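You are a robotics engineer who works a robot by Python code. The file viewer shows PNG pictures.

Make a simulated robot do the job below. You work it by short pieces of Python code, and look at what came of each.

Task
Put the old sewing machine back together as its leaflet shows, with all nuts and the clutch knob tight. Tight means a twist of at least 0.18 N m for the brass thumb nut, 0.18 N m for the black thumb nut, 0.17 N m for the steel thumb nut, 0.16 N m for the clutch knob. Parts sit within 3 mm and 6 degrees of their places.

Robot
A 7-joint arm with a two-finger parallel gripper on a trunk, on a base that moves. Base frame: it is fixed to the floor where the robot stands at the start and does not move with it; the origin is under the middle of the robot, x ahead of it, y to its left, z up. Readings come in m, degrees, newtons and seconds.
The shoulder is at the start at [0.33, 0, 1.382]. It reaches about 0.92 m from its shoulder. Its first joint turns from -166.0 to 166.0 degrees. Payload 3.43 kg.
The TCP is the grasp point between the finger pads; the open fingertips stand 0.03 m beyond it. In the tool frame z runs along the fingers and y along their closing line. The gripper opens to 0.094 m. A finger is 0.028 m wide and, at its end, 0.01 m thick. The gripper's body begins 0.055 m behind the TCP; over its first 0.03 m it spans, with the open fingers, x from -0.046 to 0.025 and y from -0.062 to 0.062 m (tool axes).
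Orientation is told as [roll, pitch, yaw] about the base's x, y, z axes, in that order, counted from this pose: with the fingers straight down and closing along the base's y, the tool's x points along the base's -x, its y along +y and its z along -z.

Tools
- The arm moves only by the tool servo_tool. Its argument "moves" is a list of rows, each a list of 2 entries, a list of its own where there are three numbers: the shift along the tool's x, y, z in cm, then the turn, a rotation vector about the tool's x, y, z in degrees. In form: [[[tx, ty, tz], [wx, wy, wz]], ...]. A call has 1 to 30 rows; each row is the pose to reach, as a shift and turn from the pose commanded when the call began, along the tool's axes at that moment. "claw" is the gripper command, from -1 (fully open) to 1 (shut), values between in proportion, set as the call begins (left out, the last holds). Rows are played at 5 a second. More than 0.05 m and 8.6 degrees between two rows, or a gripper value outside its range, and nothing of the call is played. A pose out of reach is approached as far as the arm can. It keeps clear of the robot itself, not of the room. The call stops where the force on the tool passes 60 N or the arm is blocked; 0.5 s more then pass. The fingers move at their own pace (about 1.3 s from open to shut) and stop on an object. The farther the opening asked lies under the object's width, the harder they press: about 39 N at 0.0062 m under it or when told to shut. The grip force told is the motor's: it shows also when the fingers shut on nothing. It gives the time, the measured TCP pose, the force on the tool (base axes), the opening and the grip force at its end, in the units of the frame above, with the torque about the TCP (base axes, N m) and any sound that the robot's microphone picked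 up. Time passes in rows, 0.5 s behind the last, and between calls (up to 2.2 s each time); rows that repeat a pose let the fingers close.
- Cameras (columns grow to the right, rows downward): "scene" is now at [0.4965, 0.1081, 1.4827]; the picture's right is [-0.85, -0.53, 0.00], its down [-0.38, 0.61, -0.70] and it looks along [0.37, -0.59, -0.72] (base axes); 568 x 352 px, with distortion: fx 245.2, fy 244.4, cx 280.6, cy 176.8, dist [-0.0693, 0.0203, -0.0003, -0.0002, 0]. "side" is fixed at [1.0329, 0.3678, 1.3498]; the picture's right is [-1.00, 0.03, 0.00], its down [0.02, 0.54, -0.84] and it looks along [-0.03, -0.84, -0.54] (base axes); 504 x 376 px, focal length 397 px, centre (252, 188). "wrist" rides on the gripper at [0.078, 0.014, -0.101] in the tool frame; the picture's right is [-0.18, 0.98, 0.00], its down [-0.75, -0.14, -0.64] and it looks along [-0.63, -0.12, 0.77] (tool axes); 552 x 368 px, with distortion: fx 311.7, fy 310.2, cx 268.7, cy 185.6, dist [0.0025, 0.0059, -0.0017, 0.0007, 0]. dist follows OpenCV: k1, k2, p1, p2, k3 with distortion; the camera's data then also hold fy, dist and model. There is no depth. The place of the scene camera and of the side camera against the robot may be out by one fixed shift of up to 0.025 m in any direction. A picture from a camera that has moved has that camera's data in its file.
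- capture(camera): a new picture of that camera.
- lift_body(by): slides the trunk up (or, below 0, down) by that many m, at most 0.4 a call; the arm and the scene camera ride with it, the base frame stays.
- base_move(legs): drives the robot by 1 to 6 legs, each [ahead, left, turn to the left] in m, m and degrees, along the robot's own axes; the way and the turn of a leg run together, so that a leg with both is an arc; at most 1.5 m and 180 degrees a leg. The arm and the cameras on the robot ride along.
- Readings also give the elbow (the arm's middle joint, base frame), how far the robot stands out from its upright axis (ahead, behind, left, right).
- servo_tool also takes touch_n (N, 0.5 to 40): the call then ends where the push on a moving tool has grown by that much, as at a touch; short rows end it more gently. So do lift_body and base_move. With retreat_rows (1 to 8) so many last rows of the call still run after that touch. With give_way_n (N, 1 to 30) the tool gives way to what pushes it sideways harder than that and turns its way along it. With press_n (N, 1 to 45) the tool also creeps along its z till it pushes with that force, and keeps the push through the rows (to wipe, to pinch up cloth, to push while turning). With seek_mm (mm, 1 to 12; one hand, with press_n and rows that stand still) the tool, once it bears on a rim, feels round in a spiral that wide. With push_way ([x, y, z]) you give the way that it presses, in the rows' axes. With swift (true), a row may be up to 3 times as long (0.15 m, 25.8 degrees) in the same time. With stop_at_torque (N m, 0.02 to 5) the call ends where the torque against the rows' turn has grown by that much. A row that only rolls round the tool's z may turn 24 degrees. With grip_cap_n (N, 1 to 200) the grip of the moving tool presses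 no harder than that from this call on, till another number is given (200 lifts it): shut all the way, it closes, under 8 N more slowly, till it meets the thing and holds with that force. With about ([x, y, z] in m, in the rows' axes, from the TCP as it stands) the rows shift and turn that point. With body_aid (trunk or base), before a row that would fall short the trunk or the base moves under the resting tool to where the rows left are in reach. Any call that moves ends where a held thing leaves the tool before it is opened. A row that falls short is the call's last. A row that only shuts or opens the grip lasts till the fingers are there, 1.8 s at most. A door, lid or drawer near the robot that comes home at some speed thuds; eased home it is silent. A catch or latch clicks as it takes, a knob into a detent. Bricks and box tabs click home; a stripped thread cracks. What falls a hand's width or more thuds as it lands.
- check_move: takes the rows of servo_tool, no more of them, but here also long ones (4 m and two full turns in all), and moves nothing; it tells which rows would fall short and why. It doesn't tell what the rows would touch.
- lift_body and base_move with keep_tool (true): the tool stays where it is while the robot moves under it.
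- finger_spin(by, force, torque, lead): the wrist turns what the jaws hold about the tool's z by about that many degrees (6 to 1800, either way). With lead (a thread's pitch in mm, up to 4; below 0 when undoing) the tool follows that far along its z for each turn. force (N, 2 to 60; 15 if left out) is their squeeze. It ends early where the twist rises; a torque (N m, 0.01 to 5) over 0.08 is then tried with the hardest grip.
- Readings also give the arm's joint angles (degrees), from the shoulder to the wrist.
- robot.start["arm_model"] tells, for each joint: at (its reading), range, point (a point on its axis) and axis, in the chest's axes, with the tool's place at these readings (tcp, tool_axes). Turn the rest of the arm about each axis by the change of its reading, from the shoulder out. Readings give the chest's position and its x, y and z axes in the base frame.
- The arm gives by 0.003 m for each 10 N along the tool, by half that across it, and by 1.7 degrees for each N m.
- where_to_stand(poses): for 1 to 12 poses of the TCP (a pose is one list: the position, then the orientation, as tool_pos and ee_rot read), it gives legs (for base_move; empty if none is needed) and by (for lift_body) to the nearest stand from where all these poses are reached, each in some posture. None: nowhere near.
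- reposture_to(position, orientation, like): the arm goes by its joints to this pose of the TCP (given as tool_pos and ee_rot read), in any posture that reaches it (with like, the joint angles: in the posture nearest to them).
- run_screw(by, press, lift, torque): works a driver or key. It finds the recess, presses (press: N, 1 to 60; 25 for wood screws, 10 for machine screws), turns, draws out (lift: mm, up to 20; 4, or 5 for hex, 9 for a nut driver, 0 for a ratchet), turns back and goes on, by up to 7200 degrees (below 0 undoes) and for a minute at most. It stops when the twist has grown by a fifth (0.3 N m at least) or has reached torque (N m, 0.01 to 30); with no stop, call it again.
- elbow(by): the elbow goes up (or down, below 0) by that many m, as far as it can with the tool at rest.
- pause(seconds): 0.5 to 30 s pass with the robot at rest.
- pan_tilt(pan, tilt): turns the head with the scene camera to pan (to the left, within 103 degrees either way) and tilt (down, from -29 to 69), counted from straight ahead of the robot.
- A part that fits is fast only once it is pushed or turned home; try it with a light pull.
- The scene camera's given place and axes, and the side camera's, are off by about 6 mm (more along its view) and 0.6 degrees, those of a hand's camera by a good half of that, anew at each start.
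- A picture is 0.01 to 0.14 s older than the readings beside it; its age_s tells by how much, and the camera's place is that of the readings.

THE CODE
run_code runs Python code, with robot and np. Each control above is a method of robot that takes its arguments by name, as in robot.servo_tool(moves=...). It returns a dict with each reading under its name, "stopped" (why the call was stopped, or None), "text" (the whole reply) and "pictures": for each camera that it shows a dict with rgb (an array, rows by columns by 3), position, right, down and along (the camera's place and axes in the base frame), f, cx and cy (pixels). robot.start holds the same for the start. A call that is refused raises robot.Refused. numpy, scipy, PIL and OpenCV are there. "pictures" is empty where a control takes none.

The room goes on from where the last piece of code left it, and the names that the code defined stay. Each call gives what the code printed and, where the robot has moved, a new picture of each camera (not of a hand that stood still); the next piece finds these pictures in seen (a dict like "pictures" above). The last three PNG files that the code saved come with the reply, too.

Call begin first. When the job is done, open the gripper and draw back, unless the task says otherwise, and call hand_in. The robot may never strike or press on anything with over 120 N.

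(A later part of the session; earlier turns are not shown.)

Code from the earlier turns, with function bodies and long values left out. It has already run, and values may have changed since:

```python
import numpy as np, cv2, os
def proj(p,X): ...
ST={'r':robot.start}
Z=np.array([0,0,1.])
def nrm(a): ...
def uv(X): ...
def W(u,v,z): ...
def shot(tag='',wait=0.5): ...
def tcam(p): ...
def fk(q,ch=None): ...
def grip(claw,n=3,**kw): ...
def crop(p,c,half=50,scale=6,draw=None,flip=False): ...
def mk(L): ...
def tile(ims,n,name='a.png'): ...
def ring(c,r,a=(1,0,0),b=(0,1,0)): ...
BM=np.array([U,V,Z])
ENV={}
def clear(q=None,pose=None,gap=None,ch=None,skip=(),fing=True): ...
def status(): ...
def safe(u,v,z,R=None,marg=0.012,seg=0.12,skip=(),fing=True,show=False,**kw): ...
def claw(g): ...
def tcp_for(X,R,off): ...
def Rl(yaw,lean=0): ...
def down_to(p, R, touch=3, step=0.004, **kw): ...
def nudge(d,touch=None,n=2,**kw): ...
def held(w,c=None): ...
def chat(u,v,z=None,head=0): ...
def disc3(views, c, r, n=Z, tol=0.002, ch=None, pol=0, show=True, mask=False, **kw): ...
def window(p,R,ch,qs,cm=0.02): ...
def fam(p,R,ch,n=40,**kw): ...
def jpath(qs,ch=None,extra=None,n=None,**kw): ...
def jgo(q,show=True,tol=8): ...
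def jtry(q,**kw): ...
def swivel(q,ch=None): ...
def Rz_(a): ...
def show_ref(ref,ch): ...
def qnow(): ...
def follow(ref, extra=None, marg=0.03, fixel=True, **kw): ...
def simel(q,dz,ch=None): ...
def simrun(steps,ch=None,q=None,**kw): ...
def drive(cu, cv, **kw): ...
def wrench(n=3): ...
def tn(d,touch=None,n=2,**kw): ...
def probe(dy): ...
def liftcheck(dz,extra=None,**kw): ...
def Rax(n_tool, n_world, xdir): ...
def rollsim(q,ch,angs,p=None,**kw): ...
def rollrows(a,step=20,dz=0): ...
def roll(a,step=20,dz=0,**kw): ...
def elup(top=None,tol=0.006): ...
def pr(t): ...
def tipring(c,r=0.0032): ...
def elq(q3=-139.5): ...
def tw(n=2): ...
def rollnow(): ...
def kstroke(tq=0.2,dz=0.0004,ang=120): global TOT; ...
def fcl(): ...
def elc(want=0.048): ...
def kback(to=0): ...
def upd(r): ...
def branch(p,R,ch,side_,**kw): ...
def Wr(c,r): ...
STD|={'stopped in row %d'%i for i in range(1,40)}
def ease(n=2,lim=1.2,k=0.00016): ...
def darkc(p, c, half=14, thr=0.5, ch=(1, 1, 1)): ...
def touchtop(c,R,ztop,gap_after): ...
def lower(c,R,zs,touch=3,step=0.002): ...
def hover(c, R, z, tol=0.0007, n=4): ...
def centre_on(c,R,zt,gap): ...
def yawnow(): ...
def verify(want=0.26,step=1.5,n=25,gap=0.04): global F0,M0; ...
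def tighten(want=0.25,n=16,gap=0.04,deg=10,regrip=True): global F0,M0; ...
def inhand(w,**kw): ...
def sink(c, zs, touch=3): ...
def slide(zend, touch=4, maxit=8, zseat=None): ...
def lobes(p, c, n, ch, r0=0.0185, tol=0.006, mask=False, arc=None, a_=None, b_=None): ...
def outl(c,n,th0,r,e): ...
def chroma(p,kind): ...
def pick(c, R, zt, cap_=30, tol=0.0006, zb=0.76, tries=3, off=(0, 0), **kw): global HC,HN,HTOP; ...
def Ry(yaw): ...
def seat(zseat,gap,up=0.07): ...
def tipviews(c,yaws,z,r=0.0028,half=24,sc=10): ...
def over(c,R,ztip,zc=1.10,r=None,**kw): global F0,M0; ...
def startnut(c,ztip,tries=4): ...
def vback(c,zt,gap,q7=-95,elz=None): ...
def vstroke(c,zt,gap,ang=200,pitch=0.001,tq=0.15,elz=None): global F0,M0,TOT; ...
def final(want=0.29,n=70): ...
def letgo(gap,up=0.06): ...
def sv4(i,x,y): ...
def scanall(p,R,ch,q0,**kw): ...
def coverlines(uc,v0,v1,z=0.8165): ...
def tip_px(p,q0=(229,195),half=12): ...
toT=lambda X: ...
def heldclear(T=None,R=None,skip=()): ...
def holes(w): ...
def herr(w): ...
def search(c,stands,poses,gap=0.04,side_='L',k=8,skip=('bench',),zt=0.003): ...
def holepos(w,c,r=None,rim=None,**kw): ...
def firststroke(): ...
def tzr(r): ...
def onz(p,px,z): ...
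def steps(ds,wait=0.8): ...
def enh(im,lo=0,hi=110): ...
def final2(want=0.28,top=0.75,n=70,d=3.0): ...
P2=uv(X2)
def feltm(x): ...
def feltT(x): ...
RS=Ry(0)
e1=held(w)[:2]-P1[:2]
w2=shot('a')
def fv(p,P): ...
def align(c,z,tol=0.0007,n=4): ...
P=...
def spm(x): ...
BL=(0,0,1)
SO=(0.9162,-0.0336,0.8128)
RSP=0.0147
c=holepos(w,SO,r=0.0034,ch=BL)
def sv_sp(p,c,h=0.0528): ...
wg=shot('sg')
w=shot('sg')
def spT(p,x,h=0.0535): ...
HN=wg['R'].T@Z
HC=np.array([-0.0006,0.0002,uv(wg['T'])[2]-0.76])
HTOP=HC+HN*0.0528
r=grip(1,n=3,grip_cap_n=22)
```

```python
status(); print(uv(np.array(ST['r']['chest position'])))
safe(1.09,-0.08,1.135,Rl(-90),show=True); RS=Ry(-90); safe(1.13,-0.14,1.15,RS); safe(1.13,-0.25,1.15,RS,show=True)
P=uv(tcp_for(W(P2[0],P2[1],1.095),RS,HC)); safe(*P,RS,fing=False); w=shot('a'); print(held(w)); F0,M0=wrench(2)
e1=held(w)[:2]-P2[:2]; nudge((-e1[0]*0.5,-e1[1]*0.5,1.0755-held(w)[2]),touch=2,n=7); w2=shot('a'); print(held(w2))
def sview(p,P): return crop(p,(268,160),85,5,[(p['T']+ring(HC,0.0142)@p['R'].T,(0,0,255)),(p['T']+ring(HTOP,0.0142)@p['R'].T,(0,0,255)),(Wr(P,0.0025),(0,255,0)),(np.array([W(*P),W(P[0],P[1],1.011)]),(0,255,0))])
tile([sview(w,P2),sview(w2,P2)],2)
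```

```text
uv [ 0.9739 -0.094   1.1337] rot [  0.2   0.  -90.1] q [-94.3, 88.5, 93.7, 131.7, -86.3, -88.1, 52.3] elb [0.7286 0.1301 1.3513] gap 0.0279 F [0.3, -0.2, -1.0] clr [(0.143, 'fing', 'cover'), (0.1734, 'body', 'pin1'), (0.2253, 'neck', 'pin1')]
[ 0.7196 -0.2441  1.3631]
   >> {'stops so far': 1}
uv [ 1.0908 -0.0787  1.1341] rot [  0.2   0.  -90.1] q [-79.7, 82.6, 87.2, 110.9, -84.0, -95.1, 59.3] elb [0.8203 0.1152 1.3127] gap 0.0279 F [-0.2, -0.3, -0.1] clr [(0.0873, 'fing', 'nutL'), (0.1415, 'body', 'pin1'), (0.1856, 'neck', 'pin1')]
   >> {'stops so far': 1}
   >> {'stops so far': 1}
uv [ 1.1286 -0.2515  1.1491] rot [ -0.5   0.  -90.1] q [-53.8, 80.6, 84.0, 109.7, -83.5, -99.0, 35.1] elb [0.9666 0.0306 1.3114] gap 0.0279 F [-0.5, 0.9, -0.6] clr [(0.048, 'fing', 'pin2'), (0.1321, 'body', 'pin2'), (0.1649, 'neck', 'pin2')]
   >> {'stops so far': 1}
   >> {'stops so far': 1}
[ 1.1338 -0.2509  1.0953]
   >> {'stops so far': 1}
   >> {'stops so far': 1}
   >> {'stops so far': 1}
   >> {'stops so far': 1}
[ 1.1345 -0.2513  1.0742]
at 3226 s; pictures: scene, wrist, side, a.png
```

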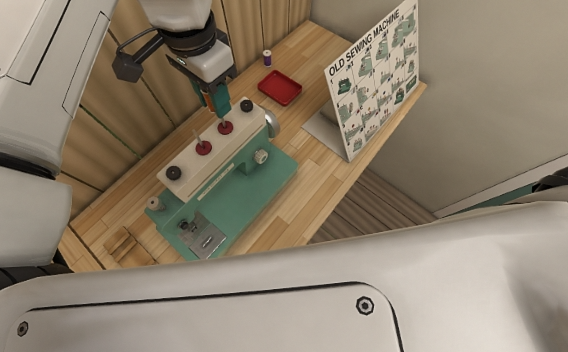

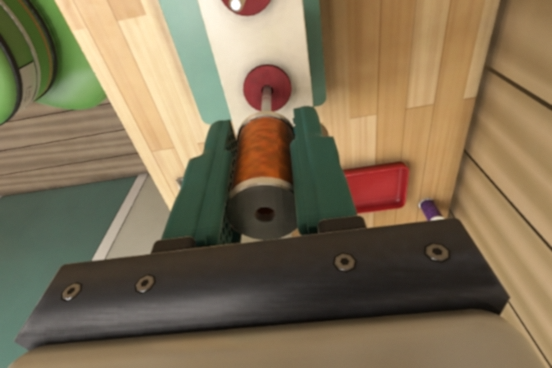

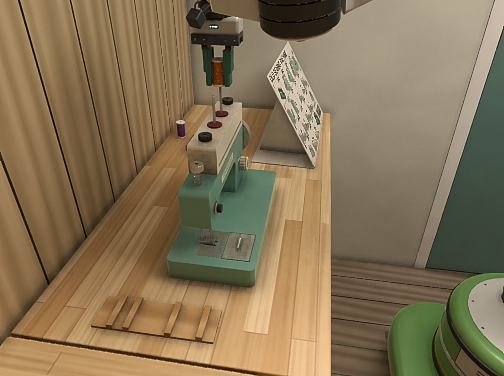

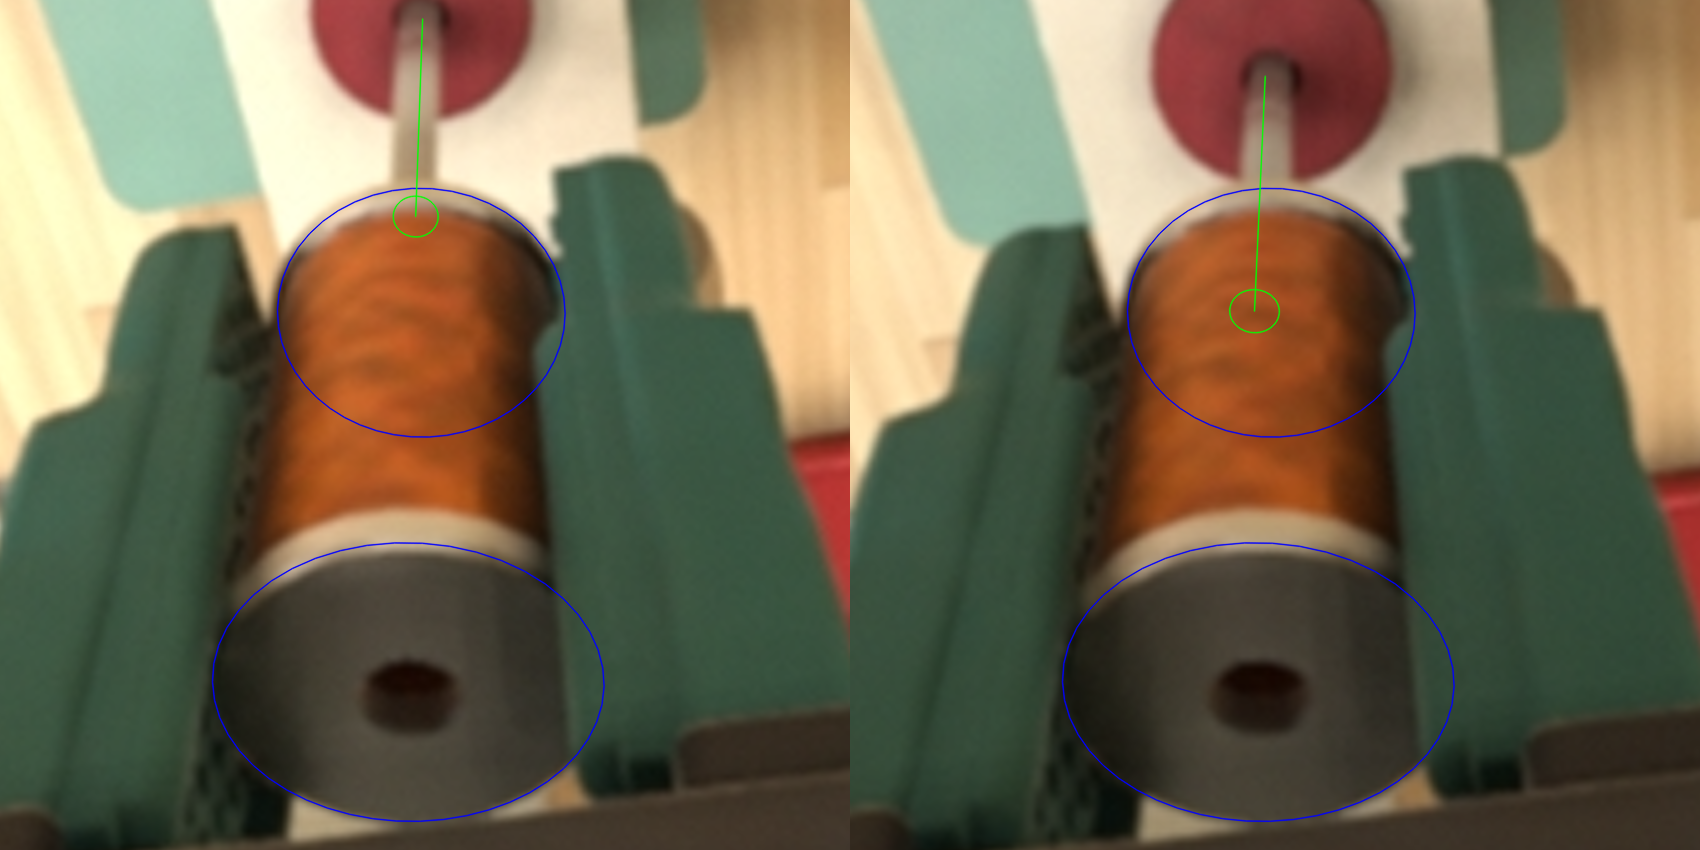

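```python
def upd(r):
    ST['r']=r
    ex={k:v for k,v in r.items() if k not in STD and not (k=='stops so far' and v==1)}
    if ex: print('   >>',ex)
    for l in r['text'].split('\n'):
        if any(s_ in l.lower() for s_ in ('sound','heard','crack','thud','click','microphone')): print('   >> SOUND',l)
    return r
w=align(P2,1.0745); w0=w
r,w=sink(P2[:2],[1.061],touch=2)
tile([sview(w0,P2),sview(w,P2)],2)
```

```text
al [ 1.1325 -0.2518  1.0749]
   [ 1.1323 -0.2508  1.0686] True (array([-0.5, -1.1,  0.6]), -0.055, array([-0.03,  0.06,  0.06]))
at 3229 s; pictures: scene, wrist, side, a.png
```

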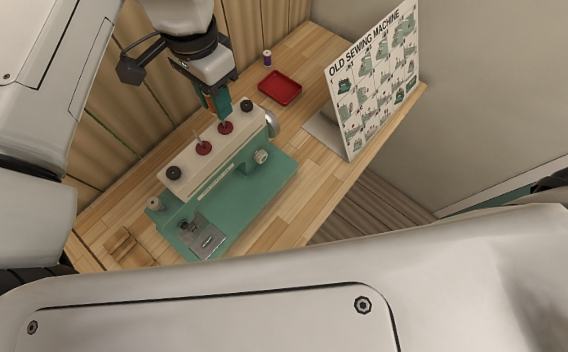

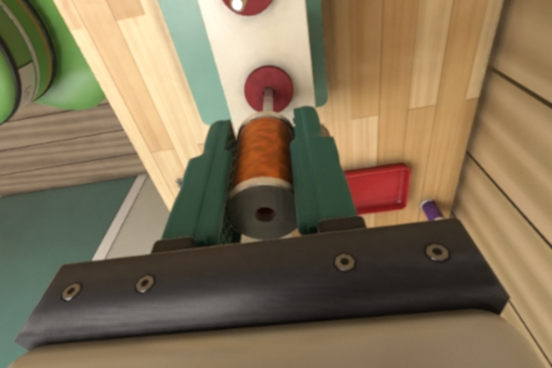

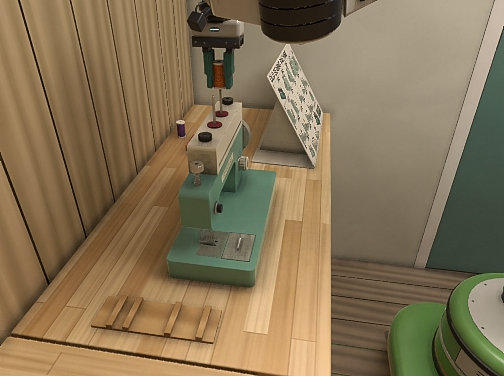

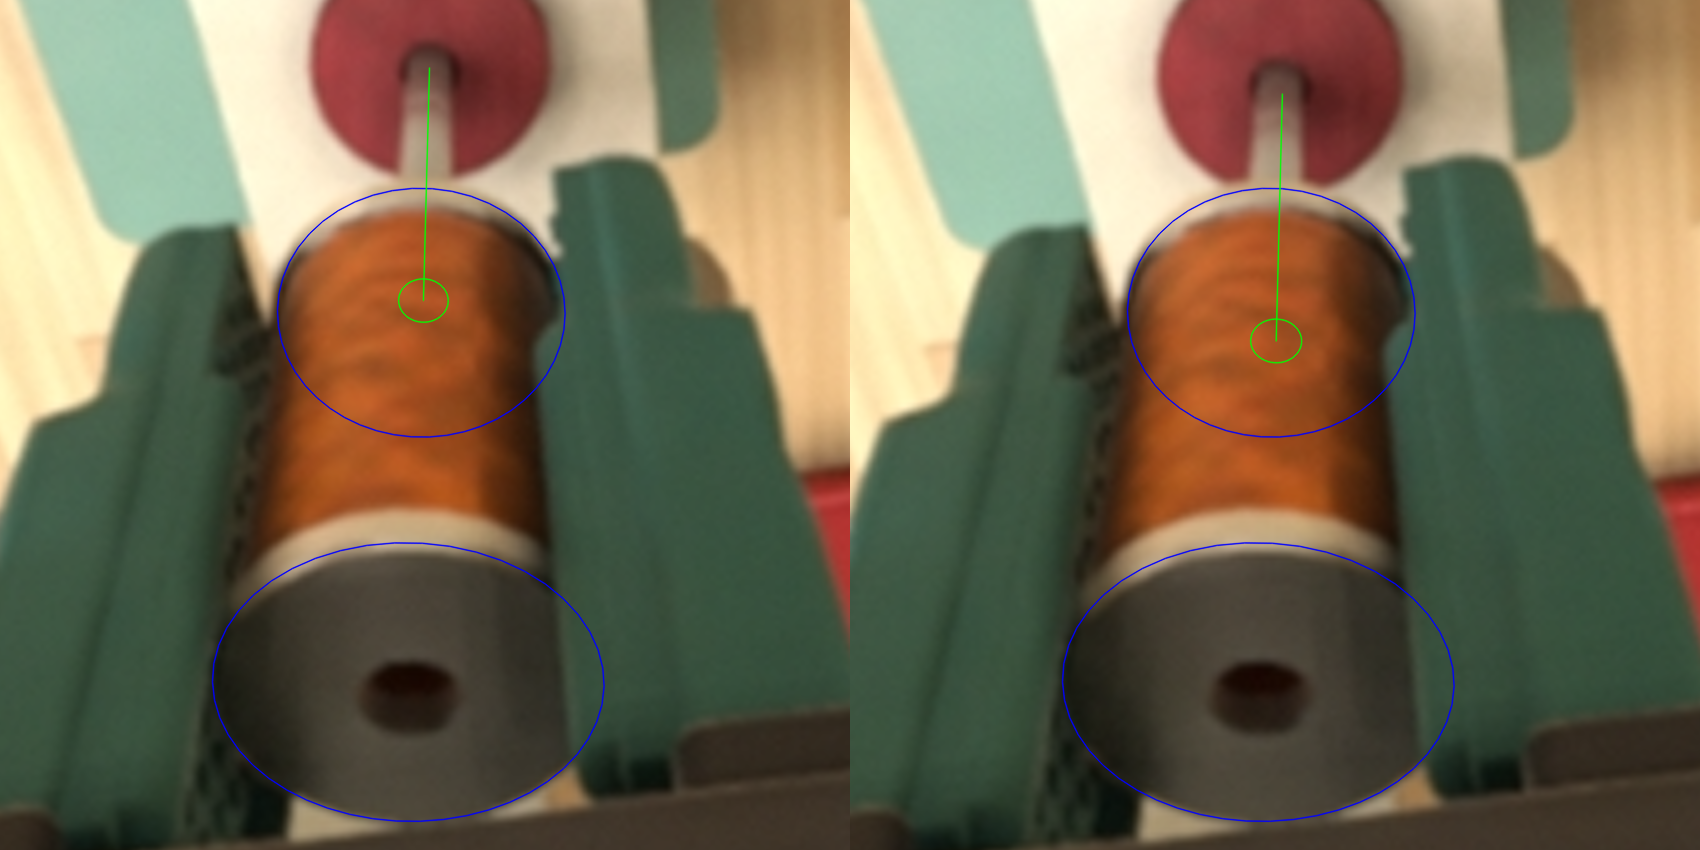

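```python
r,w=sink(P2[:2],[1.056],touch=3)
w=slide(1.0085,touch=3,zseat=1.0112,maxit=10); print(held(w),tw(1)); status()
tile([sview(w,P2)],1)
```

```text
[ 1.132  -0.2507  1.0687] True (array([ 0.5, -1. ,  0.7]), -0.065, array([-0.06,  0.03,  0.06]))
   [ 1.1329 -0.2519  1.0602] True [ 0.5 -2.2  0.3]
   [ 1.1319 -0.2522  1.0548] True [ 0.2 -0.8 -0.4]
   [ 1.1321 -0.252   1.0311] False [-0.  -3.   0.6]
   [ 1.1318 -0.2515  1.0159] True [-0.5 -0.6 -0.7]
   [ 1.1324 -0.2516  1.0118] True [-0.3  0.1  0.7]
[ 1.1324 -0.2516  1.0118] (array([-0. , -0.5,  1.2]), -0.005, array([-0.04, -0.02,  0.  ]))
uv [ 1.1321 -0.2516  1.0428] rot [ -0.3   0.6 -90. ] q [-54.7, 72.6, 93.7, 106.5, -72.2, -92.3, 37.9] elb [0.9549 0.0227 1.2504] gap 0.0279 F [-0.3, 0.1, 1.7] clr [(0.0057, 'fing', 'cover'), (0.026, 'body', 'pin2'), (0.0579, 'neck', 'pin2')]
at 3257 s; pictures: scene, wrist, side, a.png
```

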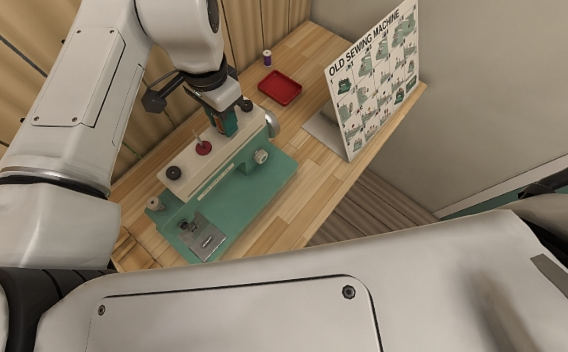

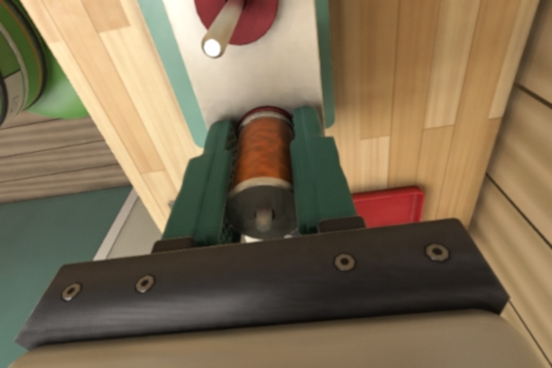

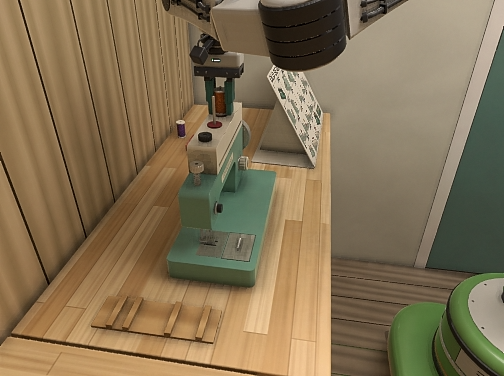

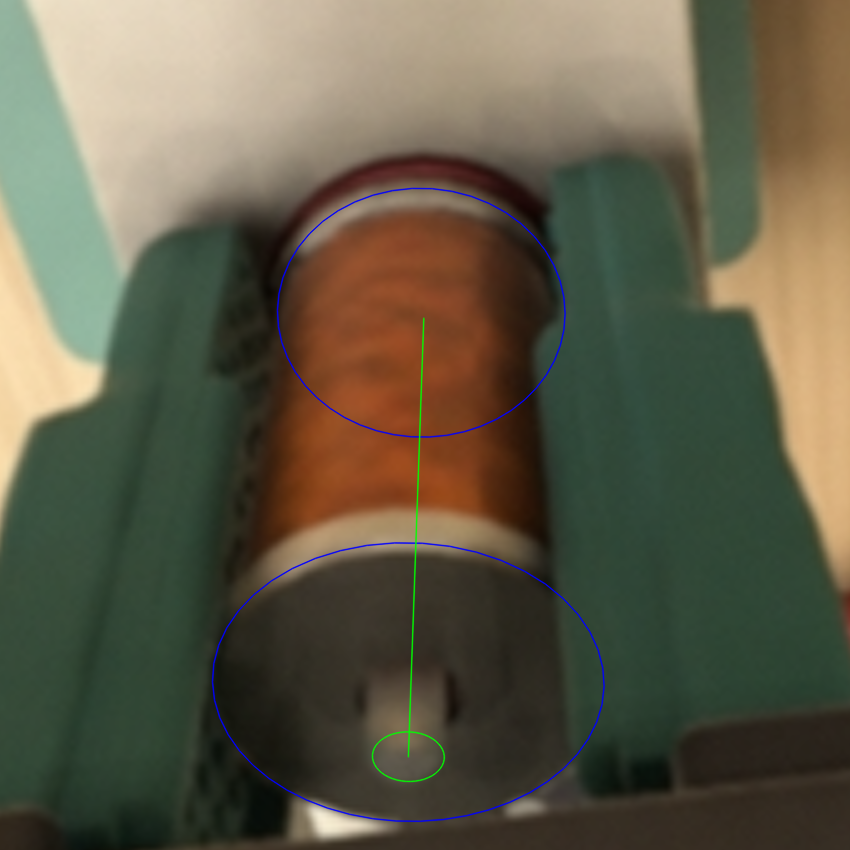

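```python
nudge((0,0,0.0005)); grip(claw(0.042),n=5,grip_cap_n=200); nudge((0,0,0.05),n=6); nudge((0,0,0.065),n=5); w=shot('a'); status()
ENV['orange']=('c',np.array([1.1326,-0.2519,1.02]),np.array([1.1326,-0.2519,1.058]),0.018)
SP=(1.369,-0.631)
RL=Rl(0,27); pg=uv(tcp_for(W(SP[0],SP[1],0.795),RL,[0,0,0.008])); print(pg, np.round(BM@RL[:,2],3), clear(pose=(W(*pg),RL),gap=0.045,skip=('purple','bench')))
for st in ((0.85,-0.52),(0.85,-0.42),(0.8,-0.5)):
    print(st); ch=chat(*st)
    q=simrun([(1.07,-0.27,1.17,Rl(-60))]); print('after drive',uv(fk(q,ch)[0]),clear(q,ch=ch)[:2])
    q=simrun([(1.25,-0.58,1.1,Rl(0,10)),(1.29,-0.63,0.95,RL),(pg[0]-0.03,pg[1],pg[2]+0.06,RL),(*pg,RL)],ch,q,skip=('purple','bench'))
```

```text
uv [ 1.1323 -0.2522  1.1588] rot [ -0.4   0.6 -90. ] q [-53.2, 82.1, 83.8, 109.3, -84.5, -99.2, 34.7] elb [0.9708 0.031  1.3228] gap 0.0423 F [1.1, -0.5, 0.1] clr [(0.0603, 'fing', 'pin2'), (0.1418, 'body', 'pin2'), (0.1733, 'neck', 'pin2')]
[ 1.3654 -0.631   0.8021] [ 0.454  0.    -0.891] [(0.0265, 'fing', 'wall'), (0.0389, 'body', 'wall'), (0.0599, 'cam', 'tray')]
(0.85, -0.52)
   (1.07, -0.27, 1.17) [ -55.   81.   82.  121.  -86. -102.   -6.] 0.0 (0.0553, 'fing', 'orange') [0.9618 0.0354 1.3118] (0.2419, 'fore2', 'pin1')
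after drive [ 1.2005 -0.5468  1.1701] [(0.1117, 'fore2', 'wall'), (0.1117, 'wrist', 'wall')]
   (1.25, -0.58, 1.1) [-50.  71.  85. 118. -66. -98. -64.] 0.0 (0.0969, 'elbow', 'orange') [ 1.1037 -0.2728  1.2496] (0.0969, 'elbow', 'orange')
   (1.29, -0.63, 0.95) [-47.  60. 101. 111. -33. -81. -69.] 0.0 (0.0383, 'elbow', 'orange') [ 1.0943 -0.3152  1.1724] (0.0383, 'elbow', 'orange')
   (np.float64(1.3353680760020836), np.float64(-0.631), np.float64(0.8621280521935071)) [-42.  55. 103.  92. -29. -68. -64.] 0.0 (0.0342, 'elbow', 'orange') [ 1.0957 -0.3481  1.1444] (0.0364, 'elbow', 'orange')
   (np.float64(1.3653680760020837), np.float64(-0.631), np.float64(0.802128052193507)) [-36.  51. 101.  77. -29. -57. -60.] 0.0 (0.0266, 'fing', 'wall') [ 1.1012 -0.3822  1.1273] (0.047, 'elbow', 'nutR')
(0.85, -0.42)
   (1.07, -0.27, 1.17) [ -55.   81.   82.  121.  -86. -102.   -6.] 0.0 (0.0553, 'fing', 'orange') [0.9618 0.0354 1.3118] (0.2419, 'fore2', 'pin1')
after drive [ 1.2005 -0.4468  1.1701] [(0.1117, 'fore2', 'wall'), (0.1117, 'wrist', 'wall')]
   (1.25, -0.58, 1.1) [-33.  72.  84. 112. -65. -99. -75.] 0.0 (0.0952, 'fore2', 'wall') [ 1.166  -0.2561  1.2553] (0.1008, 'fore2', 'wall')
   (1.29, -0.63, 0.95) [-27.  62.  99. 103. -35. -83. -81.] 0.0 (0.0447, 'elbow', 'orange') [ 1.1568 -0.3039  1.1887] (0.0447, 'elbow', 'orange')
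   (np.float64(1.3353680760020836), np.float64(-0.631), np.float64(0.8621280521935071)) [-23.  57. 100.  84. -31. -70. -75.] 0.0 (0.0318, 'elbow', 'orange') [ 1.1474 -0.3322  1.159 ] (0.0318, 'elbow', 'orange')
   (np.float64(1.3653680760020837), np.float64(-0.631), np.float64(0.802128052193507)) [-18.  53.  98.  68. -30. -59. -71.] 0.0 (0.0266, 'fing', 'wall') [ 1.1422 -0.3662  1.1407] (0.0434, 'elbow', 'orange')
(0.8, -0.5)
   (1.07, -0.27, 1.17) [ -55.   81.   82.  121.  -86. -102.   -6.] 0.0 (0.0553, 'fing', 'orange') [0.9618 0.0354 1.3118] (0.2419, 'fore2', 'pin1')
after drive [ 1.1505 -0.5268  1.1701] [(0.1265, 'fing', 'leaflet'), (0.1617, 'fore2', 'wall')]
   (1.25, -0.58, 1.1) [-44.  73.  84. 108. -66. -96. -60.] 0.0 (0.1016, 'fore2', 'wall') [ 1.0814 -0.2803  1.2586] (0.1109, 'elbow', 'orange')
   (1.29, -0.63, 0.95) [-39.  61.  97. 101. -36. -78. -66.] 0.0 (0.0579, 'elbow', 'orange') [ 1.0731 -0.3247  1.1823] (0.0579, 'elbow', 'orange')
   (np.float64(1.3353680760020836), np.float64(-0.631), np.float64(0.8621280521935071)) [-33.  56.  97.  81. -33. -64. -61.] 0.0 (0.0504, 'fing', 'tray') [ 1.0746 -0.3641  1.1535] (0.0603, 'elbow', 'orange')
   (np.float64(1.3653680760020837), np.float64(-0.631), np.float64(0.802128052193507)) [-26.  52.  94.  63. -34. -53. -55.] 0.0 (0.0266, 'fing', 'wall') [ 1.0794 -0.4061  1.1377] (0.0558, 'fore1', 'leaflet')
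at 3262 s; pictures: scene, wrist, side
```

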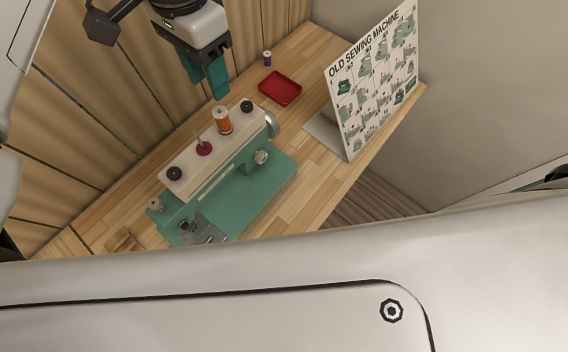

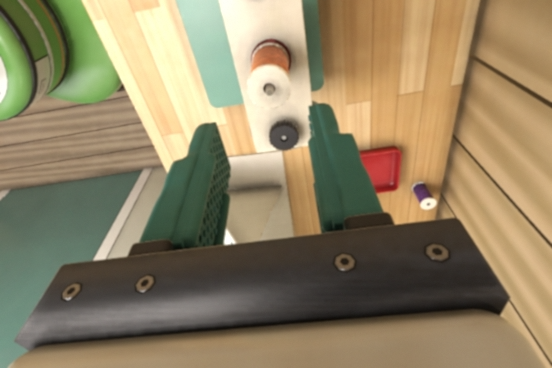

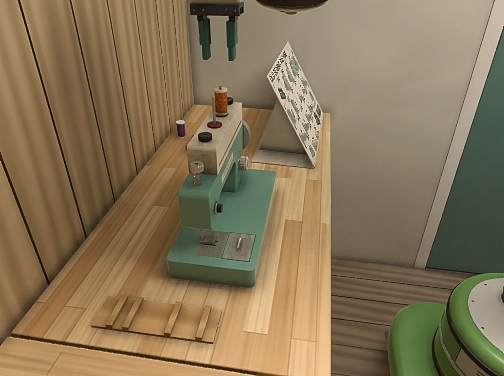

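```python
for st in ((0.85,-0.52),(0.82,-0.53)):
    print(st); ch=chat(*st)
    q=simrun([(1.09,-0.27,1.17,Rl(-60))]); print('after drive',uv(fk(q,ch)[0]),clear(q,ch=ch)[:2])
    q=simrun([(1.25,-0.58,1.1,Rl(0,10)),0.07,(1.29,-0.63,0.95,RL),(pg[0]-0.03,pg[1],pg[2]+0.06,RL),(*pg,RL)],ch,q,skip=('purple','bench'))
```

```text
(0.85, -0.52)
   (1.09, -0.27, 1.17) [ -54.   81.   82.  118.  -86. -101.   -3.] 0.0 (0.0557, 'fing', 'orange') [0.9678 0.0305 1.3137] (0.2345, 'fore2', 'wall')
after drive [ 1.2205 -0.5468  1.1701] [(0.093, 'fore2', 'wall'), (0.093, 'wrist', 'wall')]
   (1.25, -0.58, 1.1) [-50.  71.  85. 118. -66. -98. -64.] 0.0 (0.0935, 'fore2', 'wall') [ 1.1037 -0.2728  1.2496] (0.0969, 'elbow', 'orange')
   elbow [-50.  82.  93. 118. -72. -88. -68.] [ 1.1158 -0.2647  1.3095]
   (1.29, -0.63, 0.95) [-42.  69. 107. 110. -37. -76. -78.] 0.0 (0.068, 'cam', 'leaflet') [ 1.1267 -0.3166  1.2207] (0.0772, 'elbow', 'orange')
   (np.float64(1.3353680760020836), np.float64(-0.631), np.float64(0.8621280521935071)) [-38.  62. 109.  92. -34. -63. -73.] 0.0 (0.0504, 'fing', 'tray') [ 1.1271 -0.3504  1.183 ] (0.0613, 'elbow', 'orange')
   (np.float64(1.3653680760020837), np.float64(-0.631), np.float64(0.802128052193507)) [-32.  58. 109.  76. -33. -54. -69.] 0.0 (0.0266, 'fing', 'wall') [ 1.1288 -0.3851  1.1583] (0.0583, 'fore2', 'wall')
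(0.82, -0.53)
   (1.09, -0.27, 1.17) [ -54.   81.   82.  118.  -86. -101.   -3.] 0.0 (0.0557, 'fing', 'orange') [0.9678 0.0305 1.3137] (0.2345, 'fore2', 'wall')
after drive [ 1.1905 -0.5568  1.1701] [(0.123, 'fore2', 'wall'), (0.123, 'wrist', 'wall')]
   (1.25, -0.58, 1.1) [-50.  72.  84. 112. -66. -97. -59.] 0.0 (0.1022, 'fore2', 'wall') [ 1.0763 -0.2833  1.2541] (0.1085, 'elbow', 'orange')
   elbow [-49.  82.  92. 112. -73. -86. -63.] [ 1.0869 -0.2753  1.312 ]
   (1.29, -0.63, 0.95) [-42.  69. 105. 105. -39. -73. -73.] 0.0 (0.068, 'cam', 'leaflet') [ 1.0973 -0.3257  1.2233] (0.0864, 'elbow', 'orange')
   (np.float64(1.3353680760020836), np.float64(-0.631), np.float64(0.8621280521935071)) [-37.  62. 107.  86. -36. -60. -68.] 0.0 (0.0504, 'fing', 'tray') [ 1.1003 -0.3641  1.1845] (0.0741, 'elbow', 'orange')
   (np.float64(1.3653680760020837), np.float64(-0.631), np.float64(0.802128052193507)) [-31.  58. 106.  69. -37. -51. -63.] 0.0 (0.0266, 'fing', 'wall') [ 1.1035 -0.4033  1.1596] (0.0628, 'fore2', 'wall')
at 3262 s; pictures: none, as the robot has not moved
```

```python
safe(1.09,-0.27,1.17,Rl(-60)); drive(0.82,-0.53); status()
safe(1.25,-0.58,1.1,Rl(0,10),show=True)
upd(robot.elbow(by=0.07)); status()
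vs=[]
safe(1.29,-0.63,0.95,RL,show=True); vs.append(shot('pu'))
w=vs[0]; print(proj(w,W(SP[0],SP[1],0.8128)))
tile([crop(w,proj(w,W(SP[0],SP[1],0.79)),50,8,[(Wr((SP[0],SP[1],0.8128),0.0144),(0,0,255)),(Wr((SP[0],SP[1],0.76),0.0144),(0,255,0))])],1)
```

```text
drive None [0.3774, -0.6184, -10.9] [ 0.8206 -0.5292  1.3635] (0.0669, 'fing', 'orange')
uv [ 1.1893 -0.5559  1.1686] rot [  0.3  -0.2 -59.5] q [-53.7, 81.4, 81.9, 118.1, -85.8, -101.0, -3.5] elb [ 1.0678 -0.2523  1.3148] gap 0.0423 F [-0.3, 0.1, 0.1] clr [(0.125, 'fore2', 'wall'), (0.125, 'wrist', 'wall'), (0.1448, 'fing', 'leaflet')]
uv [ 1.25   -0.5802  1.0977] rot [  0.1 -10.1   0.1] q [-49.7, 75.4, 87.2, 112.4, -68.6, -93.3, -60.5] elb [ 1.0802 -0.2785  1.2746] gap 0.0423 F [0.5, 0.4, 0.6] clr [(0.1013, 'fore2', 'wall'), (0.1013, 'wrist', 'wall'), (0.1233, 'elbow', 'orange')]
uv [ 1.2499 -0.5803  1.0981] rot [  0.2 -10.1  -0. ] q [-48.9, 84.0, 93.7, 112.1, -73.9, -84.5, -63.8] elb [ 1.0887 -0.2774  1.3198] gap 0.0423 F [0.6, 0.4, -0.7] clr [(0.0998, 'fore2', 'wall'), (0.0998, 'wrist', 'wall'), (0.1333, 'body', 'wall')]
uv [ 1.2898 -0.6299  0.9531] rot [ -0.3 -27.   -0.1] q [-41.6, 71.2, 106.4, 105.8, -40.8, -71.4, -75.1] elb [ 1.1029 -0.3248  1.2336] gap 0.0423 F [-0.2, 0.1, -0.5] clr [(0.0694, 'cam', 'leaflet'), (0.0935, 'elbow', 'orange'), (0.102, 'fing', 'wall')]
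[268.2858  63.79  ]
at 3272 s; pictures: scene, wrist, side, a.png
```

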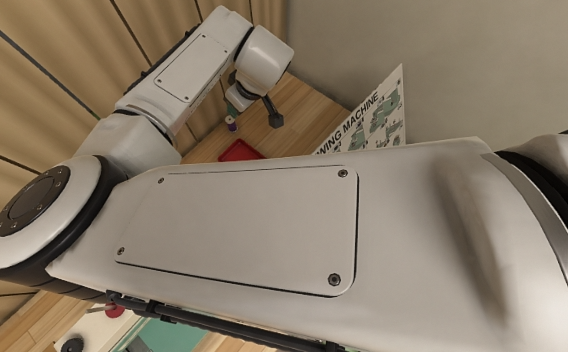

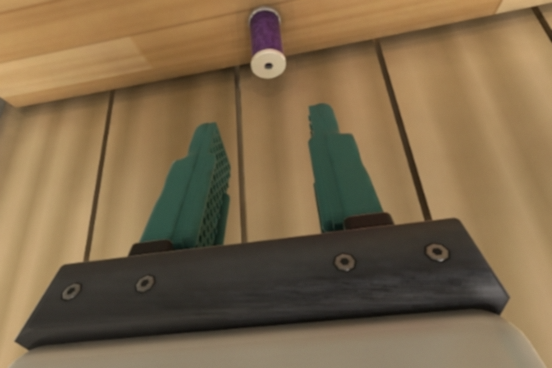

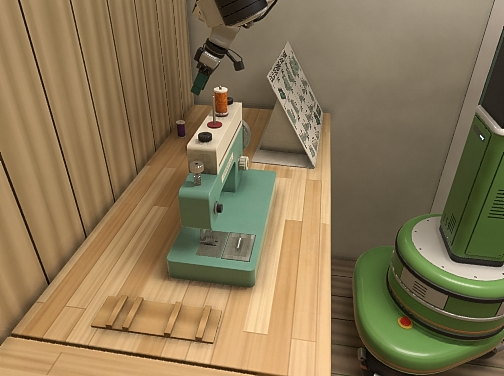

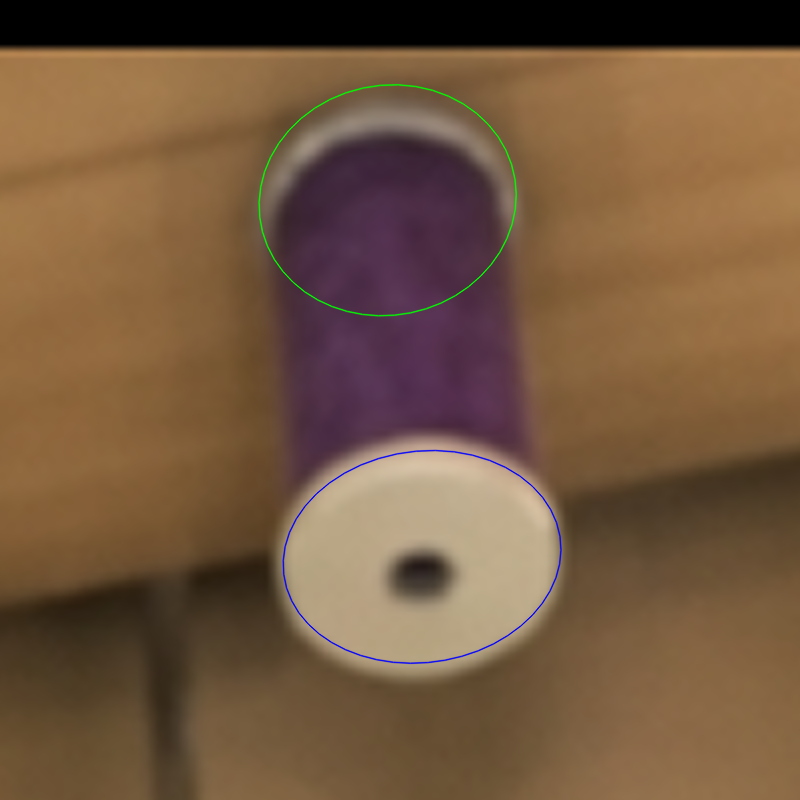

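```python
vs=[]
for yaw in (-30,30,0):
    R=Rl(yaw,27); P=uv(tcp_for(W(1.3705,-0.631,0.8128),R,[0,0,0.075])); safe(*P,R,marg=0.02,show=True); vs.append(shot('pu'))
c=holepos(vs[-1],(1.3705,-0.631,0.8128),ch=BL); print(c)
cp,rh=disc3(vs,c,0.0034,tol=0.0014,ch=(1,1,1),pol=1)
tile([crop(p,proj(p,W(cp[0],cp[1],0.79)),60,5,[(Wr(cp,0.0144),(0,0,255)),(Wr(cp,rh),(0,0,255)),(Wr((cp[0],cp[1],0.76),0.0144),(0,255,0))]) for p in vs],3)
```

```text
uv [ 1.3423 -0.6151  0.8796] rot [  0.3 -26.8 -30.2] q [-39.8, 72.6, 116.3, 83.9, -57.7, -39.0, -32.0] elb [ 1.1116 -0.3321  1.2353] gap 0.0423 F [0.3, -0.4, 0.5] clr [(0.0375, 'fing', 'wall'), (0.0519, 'body', 'wall'), (0.0553, 'fore2', 'wall')]
uv [ 1.3415 -0.6465  0.881 ] rot [  0.1 -26.7  30.1] q [-27.6, 60.3, 98.1, 81.5, -34.0, -79.5, -94.0] elb [ 1.1201 -0.4138  1.1733] gap 0.0423 F [-0.2, 0.1, -0.4] clr [(0.0384, 'fing', 'wall'), (0.0524, 'body', 'wall'), (0.0578, 'fore2', 'wall')]
uv [ 1.3364 -0.6333  0.879 ] rot [ -0.1 -27.1   0.2] q [-36.3, 65.6, 107.5, 88.3, -38.4, -61.5, -69.9] elb [ 1.1096 -0.3632  1.2001] gap 0.0423 F [-0.1, 1.2, 0.1] clr [(0.0433, 'fing', 'purple'), (0.0679, 'body', 'wall'), (0.0754, 'fore2', 'wall')]
[ 1.3703 -0.6307  0.8128]
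disc [ 1.3692 -0.6308  0.8142] 0.0033 med 0.14
at 3278 s; pictures: scene, wrist, side, a.png
```

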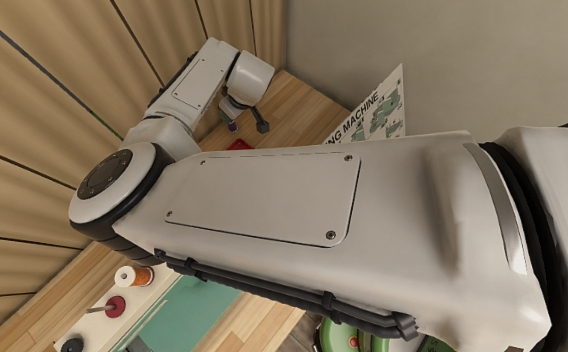

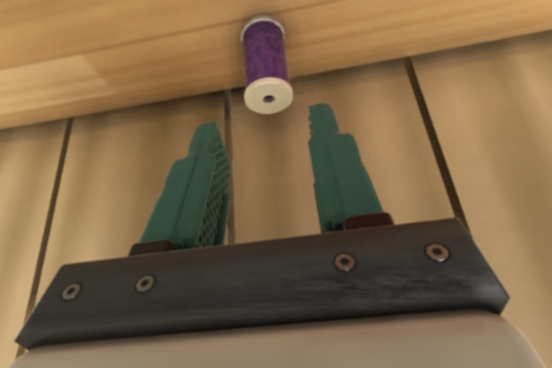

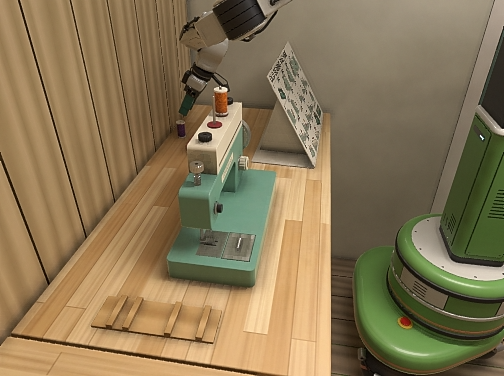

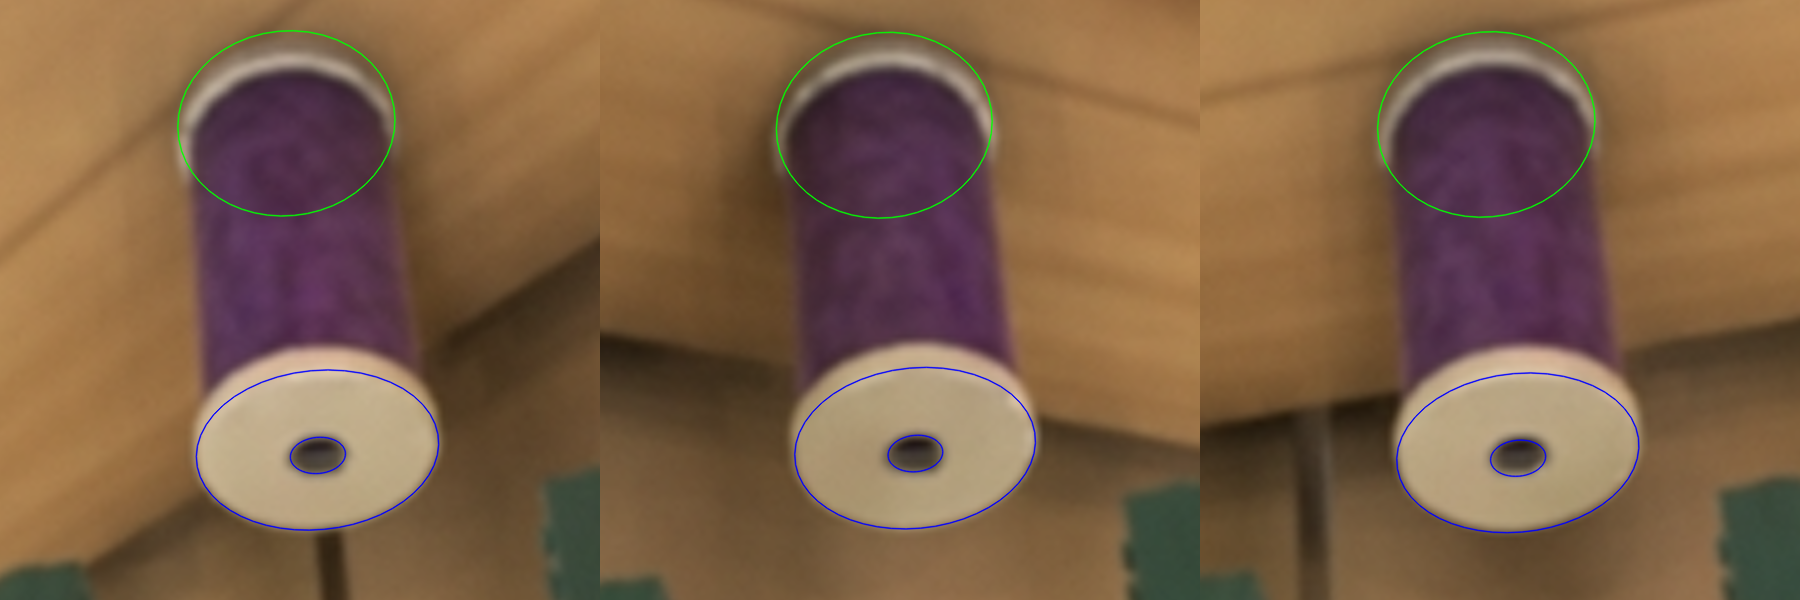

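```python
SP=(1.3695,-0.6308); grip(claw(0.046),n=3)
pgW=tcp_for(W(SP[0],SP[1],0.794),RL,[0,0,0.008]); pg=uv(pgW)
safe(pg[0]-0.014,pg[1],pg[2]+0.045,RL,skip=('purple',),marg=0.02,show=True); w=shot('a')
r=down_to(pgW,RL,touch=2.5); w=shot('a'); print(r['stopped'],uv(w['T']),w['R'].T@(W(SP[0],SP[1],0.794)-w['T'])); status()
def wsp(p,c): return crop(p,(268,140),95,5,[(Wr((c[0],c[1],0.8135),0.0144),(0,0,255)),(Wr((c[0],c[1],0.8135),0.0034),(0,0,255)),(Wr((c[0],c[1],0.7605),0.0144),(0,255,0)),(Wr((c[0],c[1],0.7635),0.0144),(0,255,0))])
tile([wsp(w,SP)],1)
```

```text
uv [ 1.3532 -0.6305  0.8447] rot [ -0.  -27.1  -0.1] q [-33.7, 63.3, 108.1, 79.9, -38.5, -55.9, -67.2] elb [ 1.1098 -0.3741  1.1866] gap 0.046 F [-0.2, -0.4, 0.6] clr [(0.0115, 'fing', 'purple'), (0.0512, 'body', 'wall'), (0.0602, 'fore2', 'wall')]
None [ 1.3647 -0.6308  0.8022] [-0.0006 -0.      0.0095]
uv [ 1.364  -0.6319  0.8018] rot [  0.1 -26.8   0.1] q [-30.2, 59.0, 106.9, 69.4, -37.7, -50.5, -63.9] elb [ 1.1077 -0.4033  1.1636] gap 0.046 F [0.2, -0.2, -0.1] clr [(0.0063, 'fing', 'purple'), (0.0399, 'body', 'wall'), (0.0486, 'fore2', 'wall')]
at 3284 s; pictures: scene, wrist, side, a.png
```

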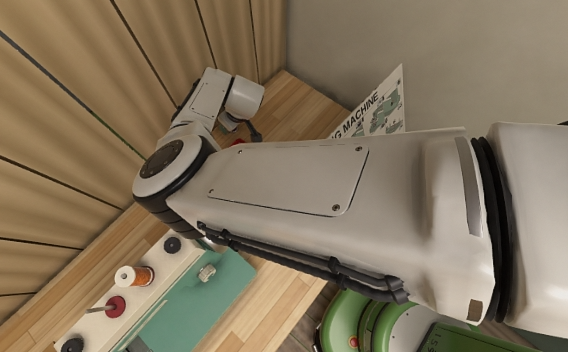

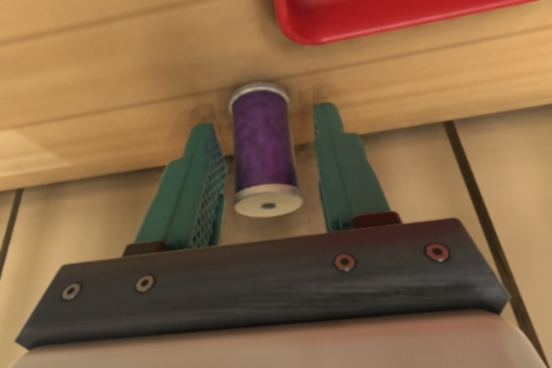

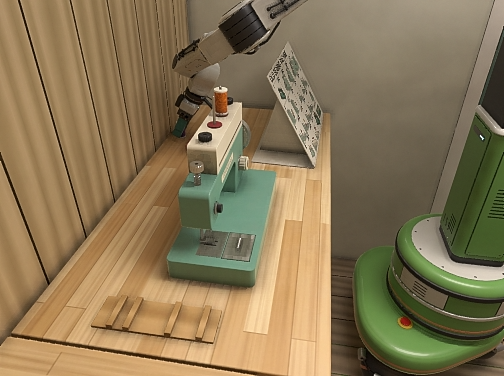

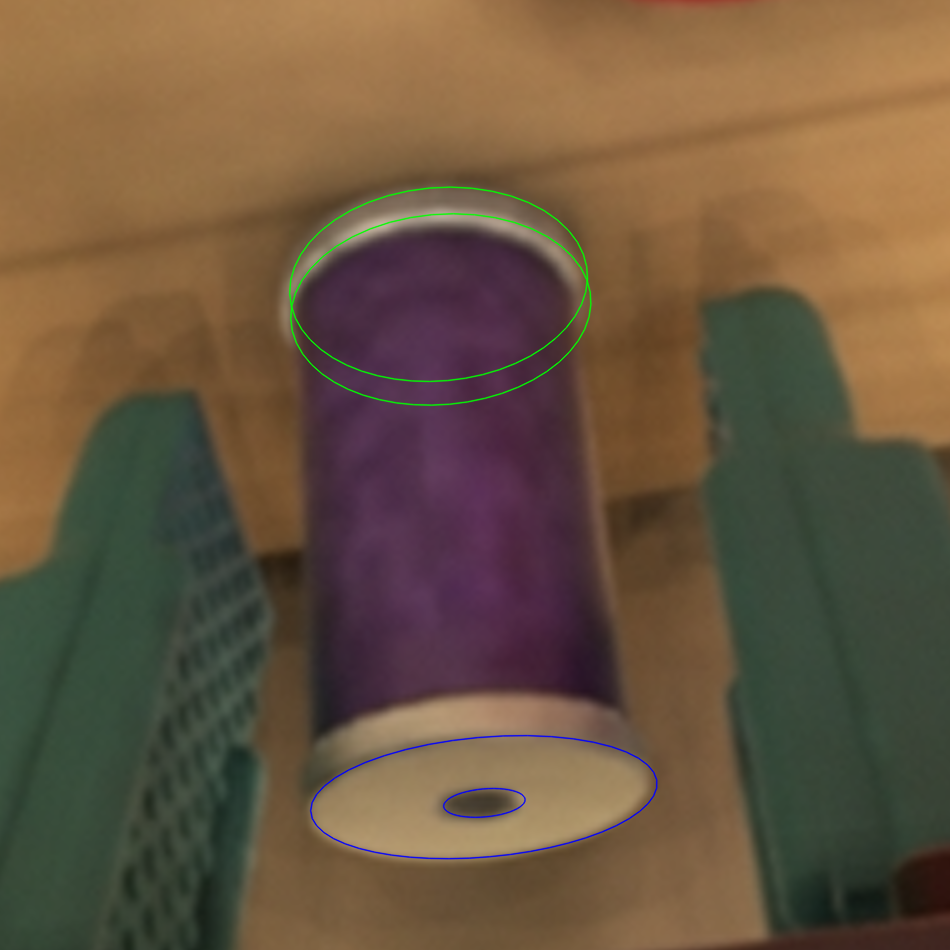

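```python
w0=w
r=grip(1,n=7,grip_cap_n=12); print(r['finger_gap'],r['grip_force']); r=grip(1,n=3,grip_cap_n=25); wg=shot('sg'); print(r['finger_gap'],r['grip_force'],ST['r']['mean force'],uv(wg['T']))
HN=wg['R'].T@Z; HC=wg['R'].T@(W(SP[0],SP[1],0.7605)-wg['T']); HC[1]=0.0002-HN[1]*0.045; HTOP=HC+HN*0.053; print(HN,HC,HTOP)
r=nudge((0,0,0.012),n=4); r=nudge((-0.03,0,0.05),n=7); w=shot('sg'); print(r['finger_gap'],r['stopped'])
def ringn(c,r):
    a=nrm(np.cross(HN,[0,1,0])); b=np.cross(HN,a); th=np.linspace(0,2*np.pi,61); return c+r*(np.cos(th)[:,None]*a+np.sin(th)[:,None]*b)
def hsp(p,P=None):
    T=lambda X:p['T']+X@p['R'].T
    d=[(T(ringn(HTOP,0.0144)),(0,0,255)),(T(ringn(HTOP,0.0034)),(0,0,255)),(T(ringn(HC,0.0144)),(0,0,255)),(T(ringn(HC+HN*0.003,0.0144)),(0,0,255))]
    if P is not None: d+=[(Wr(P,0.0025),(0,255,0)),(np.array([W(*P),W(P[0],P[1],1.011)]),(0,255,0))]
    return crop(p,(268,130),95,4,d)
tile([hsp(wg),hsp(w)],2)
```

```text
0.0317 9.8
0.0314 21.6 [-0.02, 0.16, 1.29] [ 1.366  -0.63    0.8019]
[-0.452   0.0027 -0.892 ] [0.0156 0.0001 0.0386] [-0.0083  0.0002 -0.0087]
0.0314 None
at 3291 s; pictures: scene, wrist, side, a.png
```

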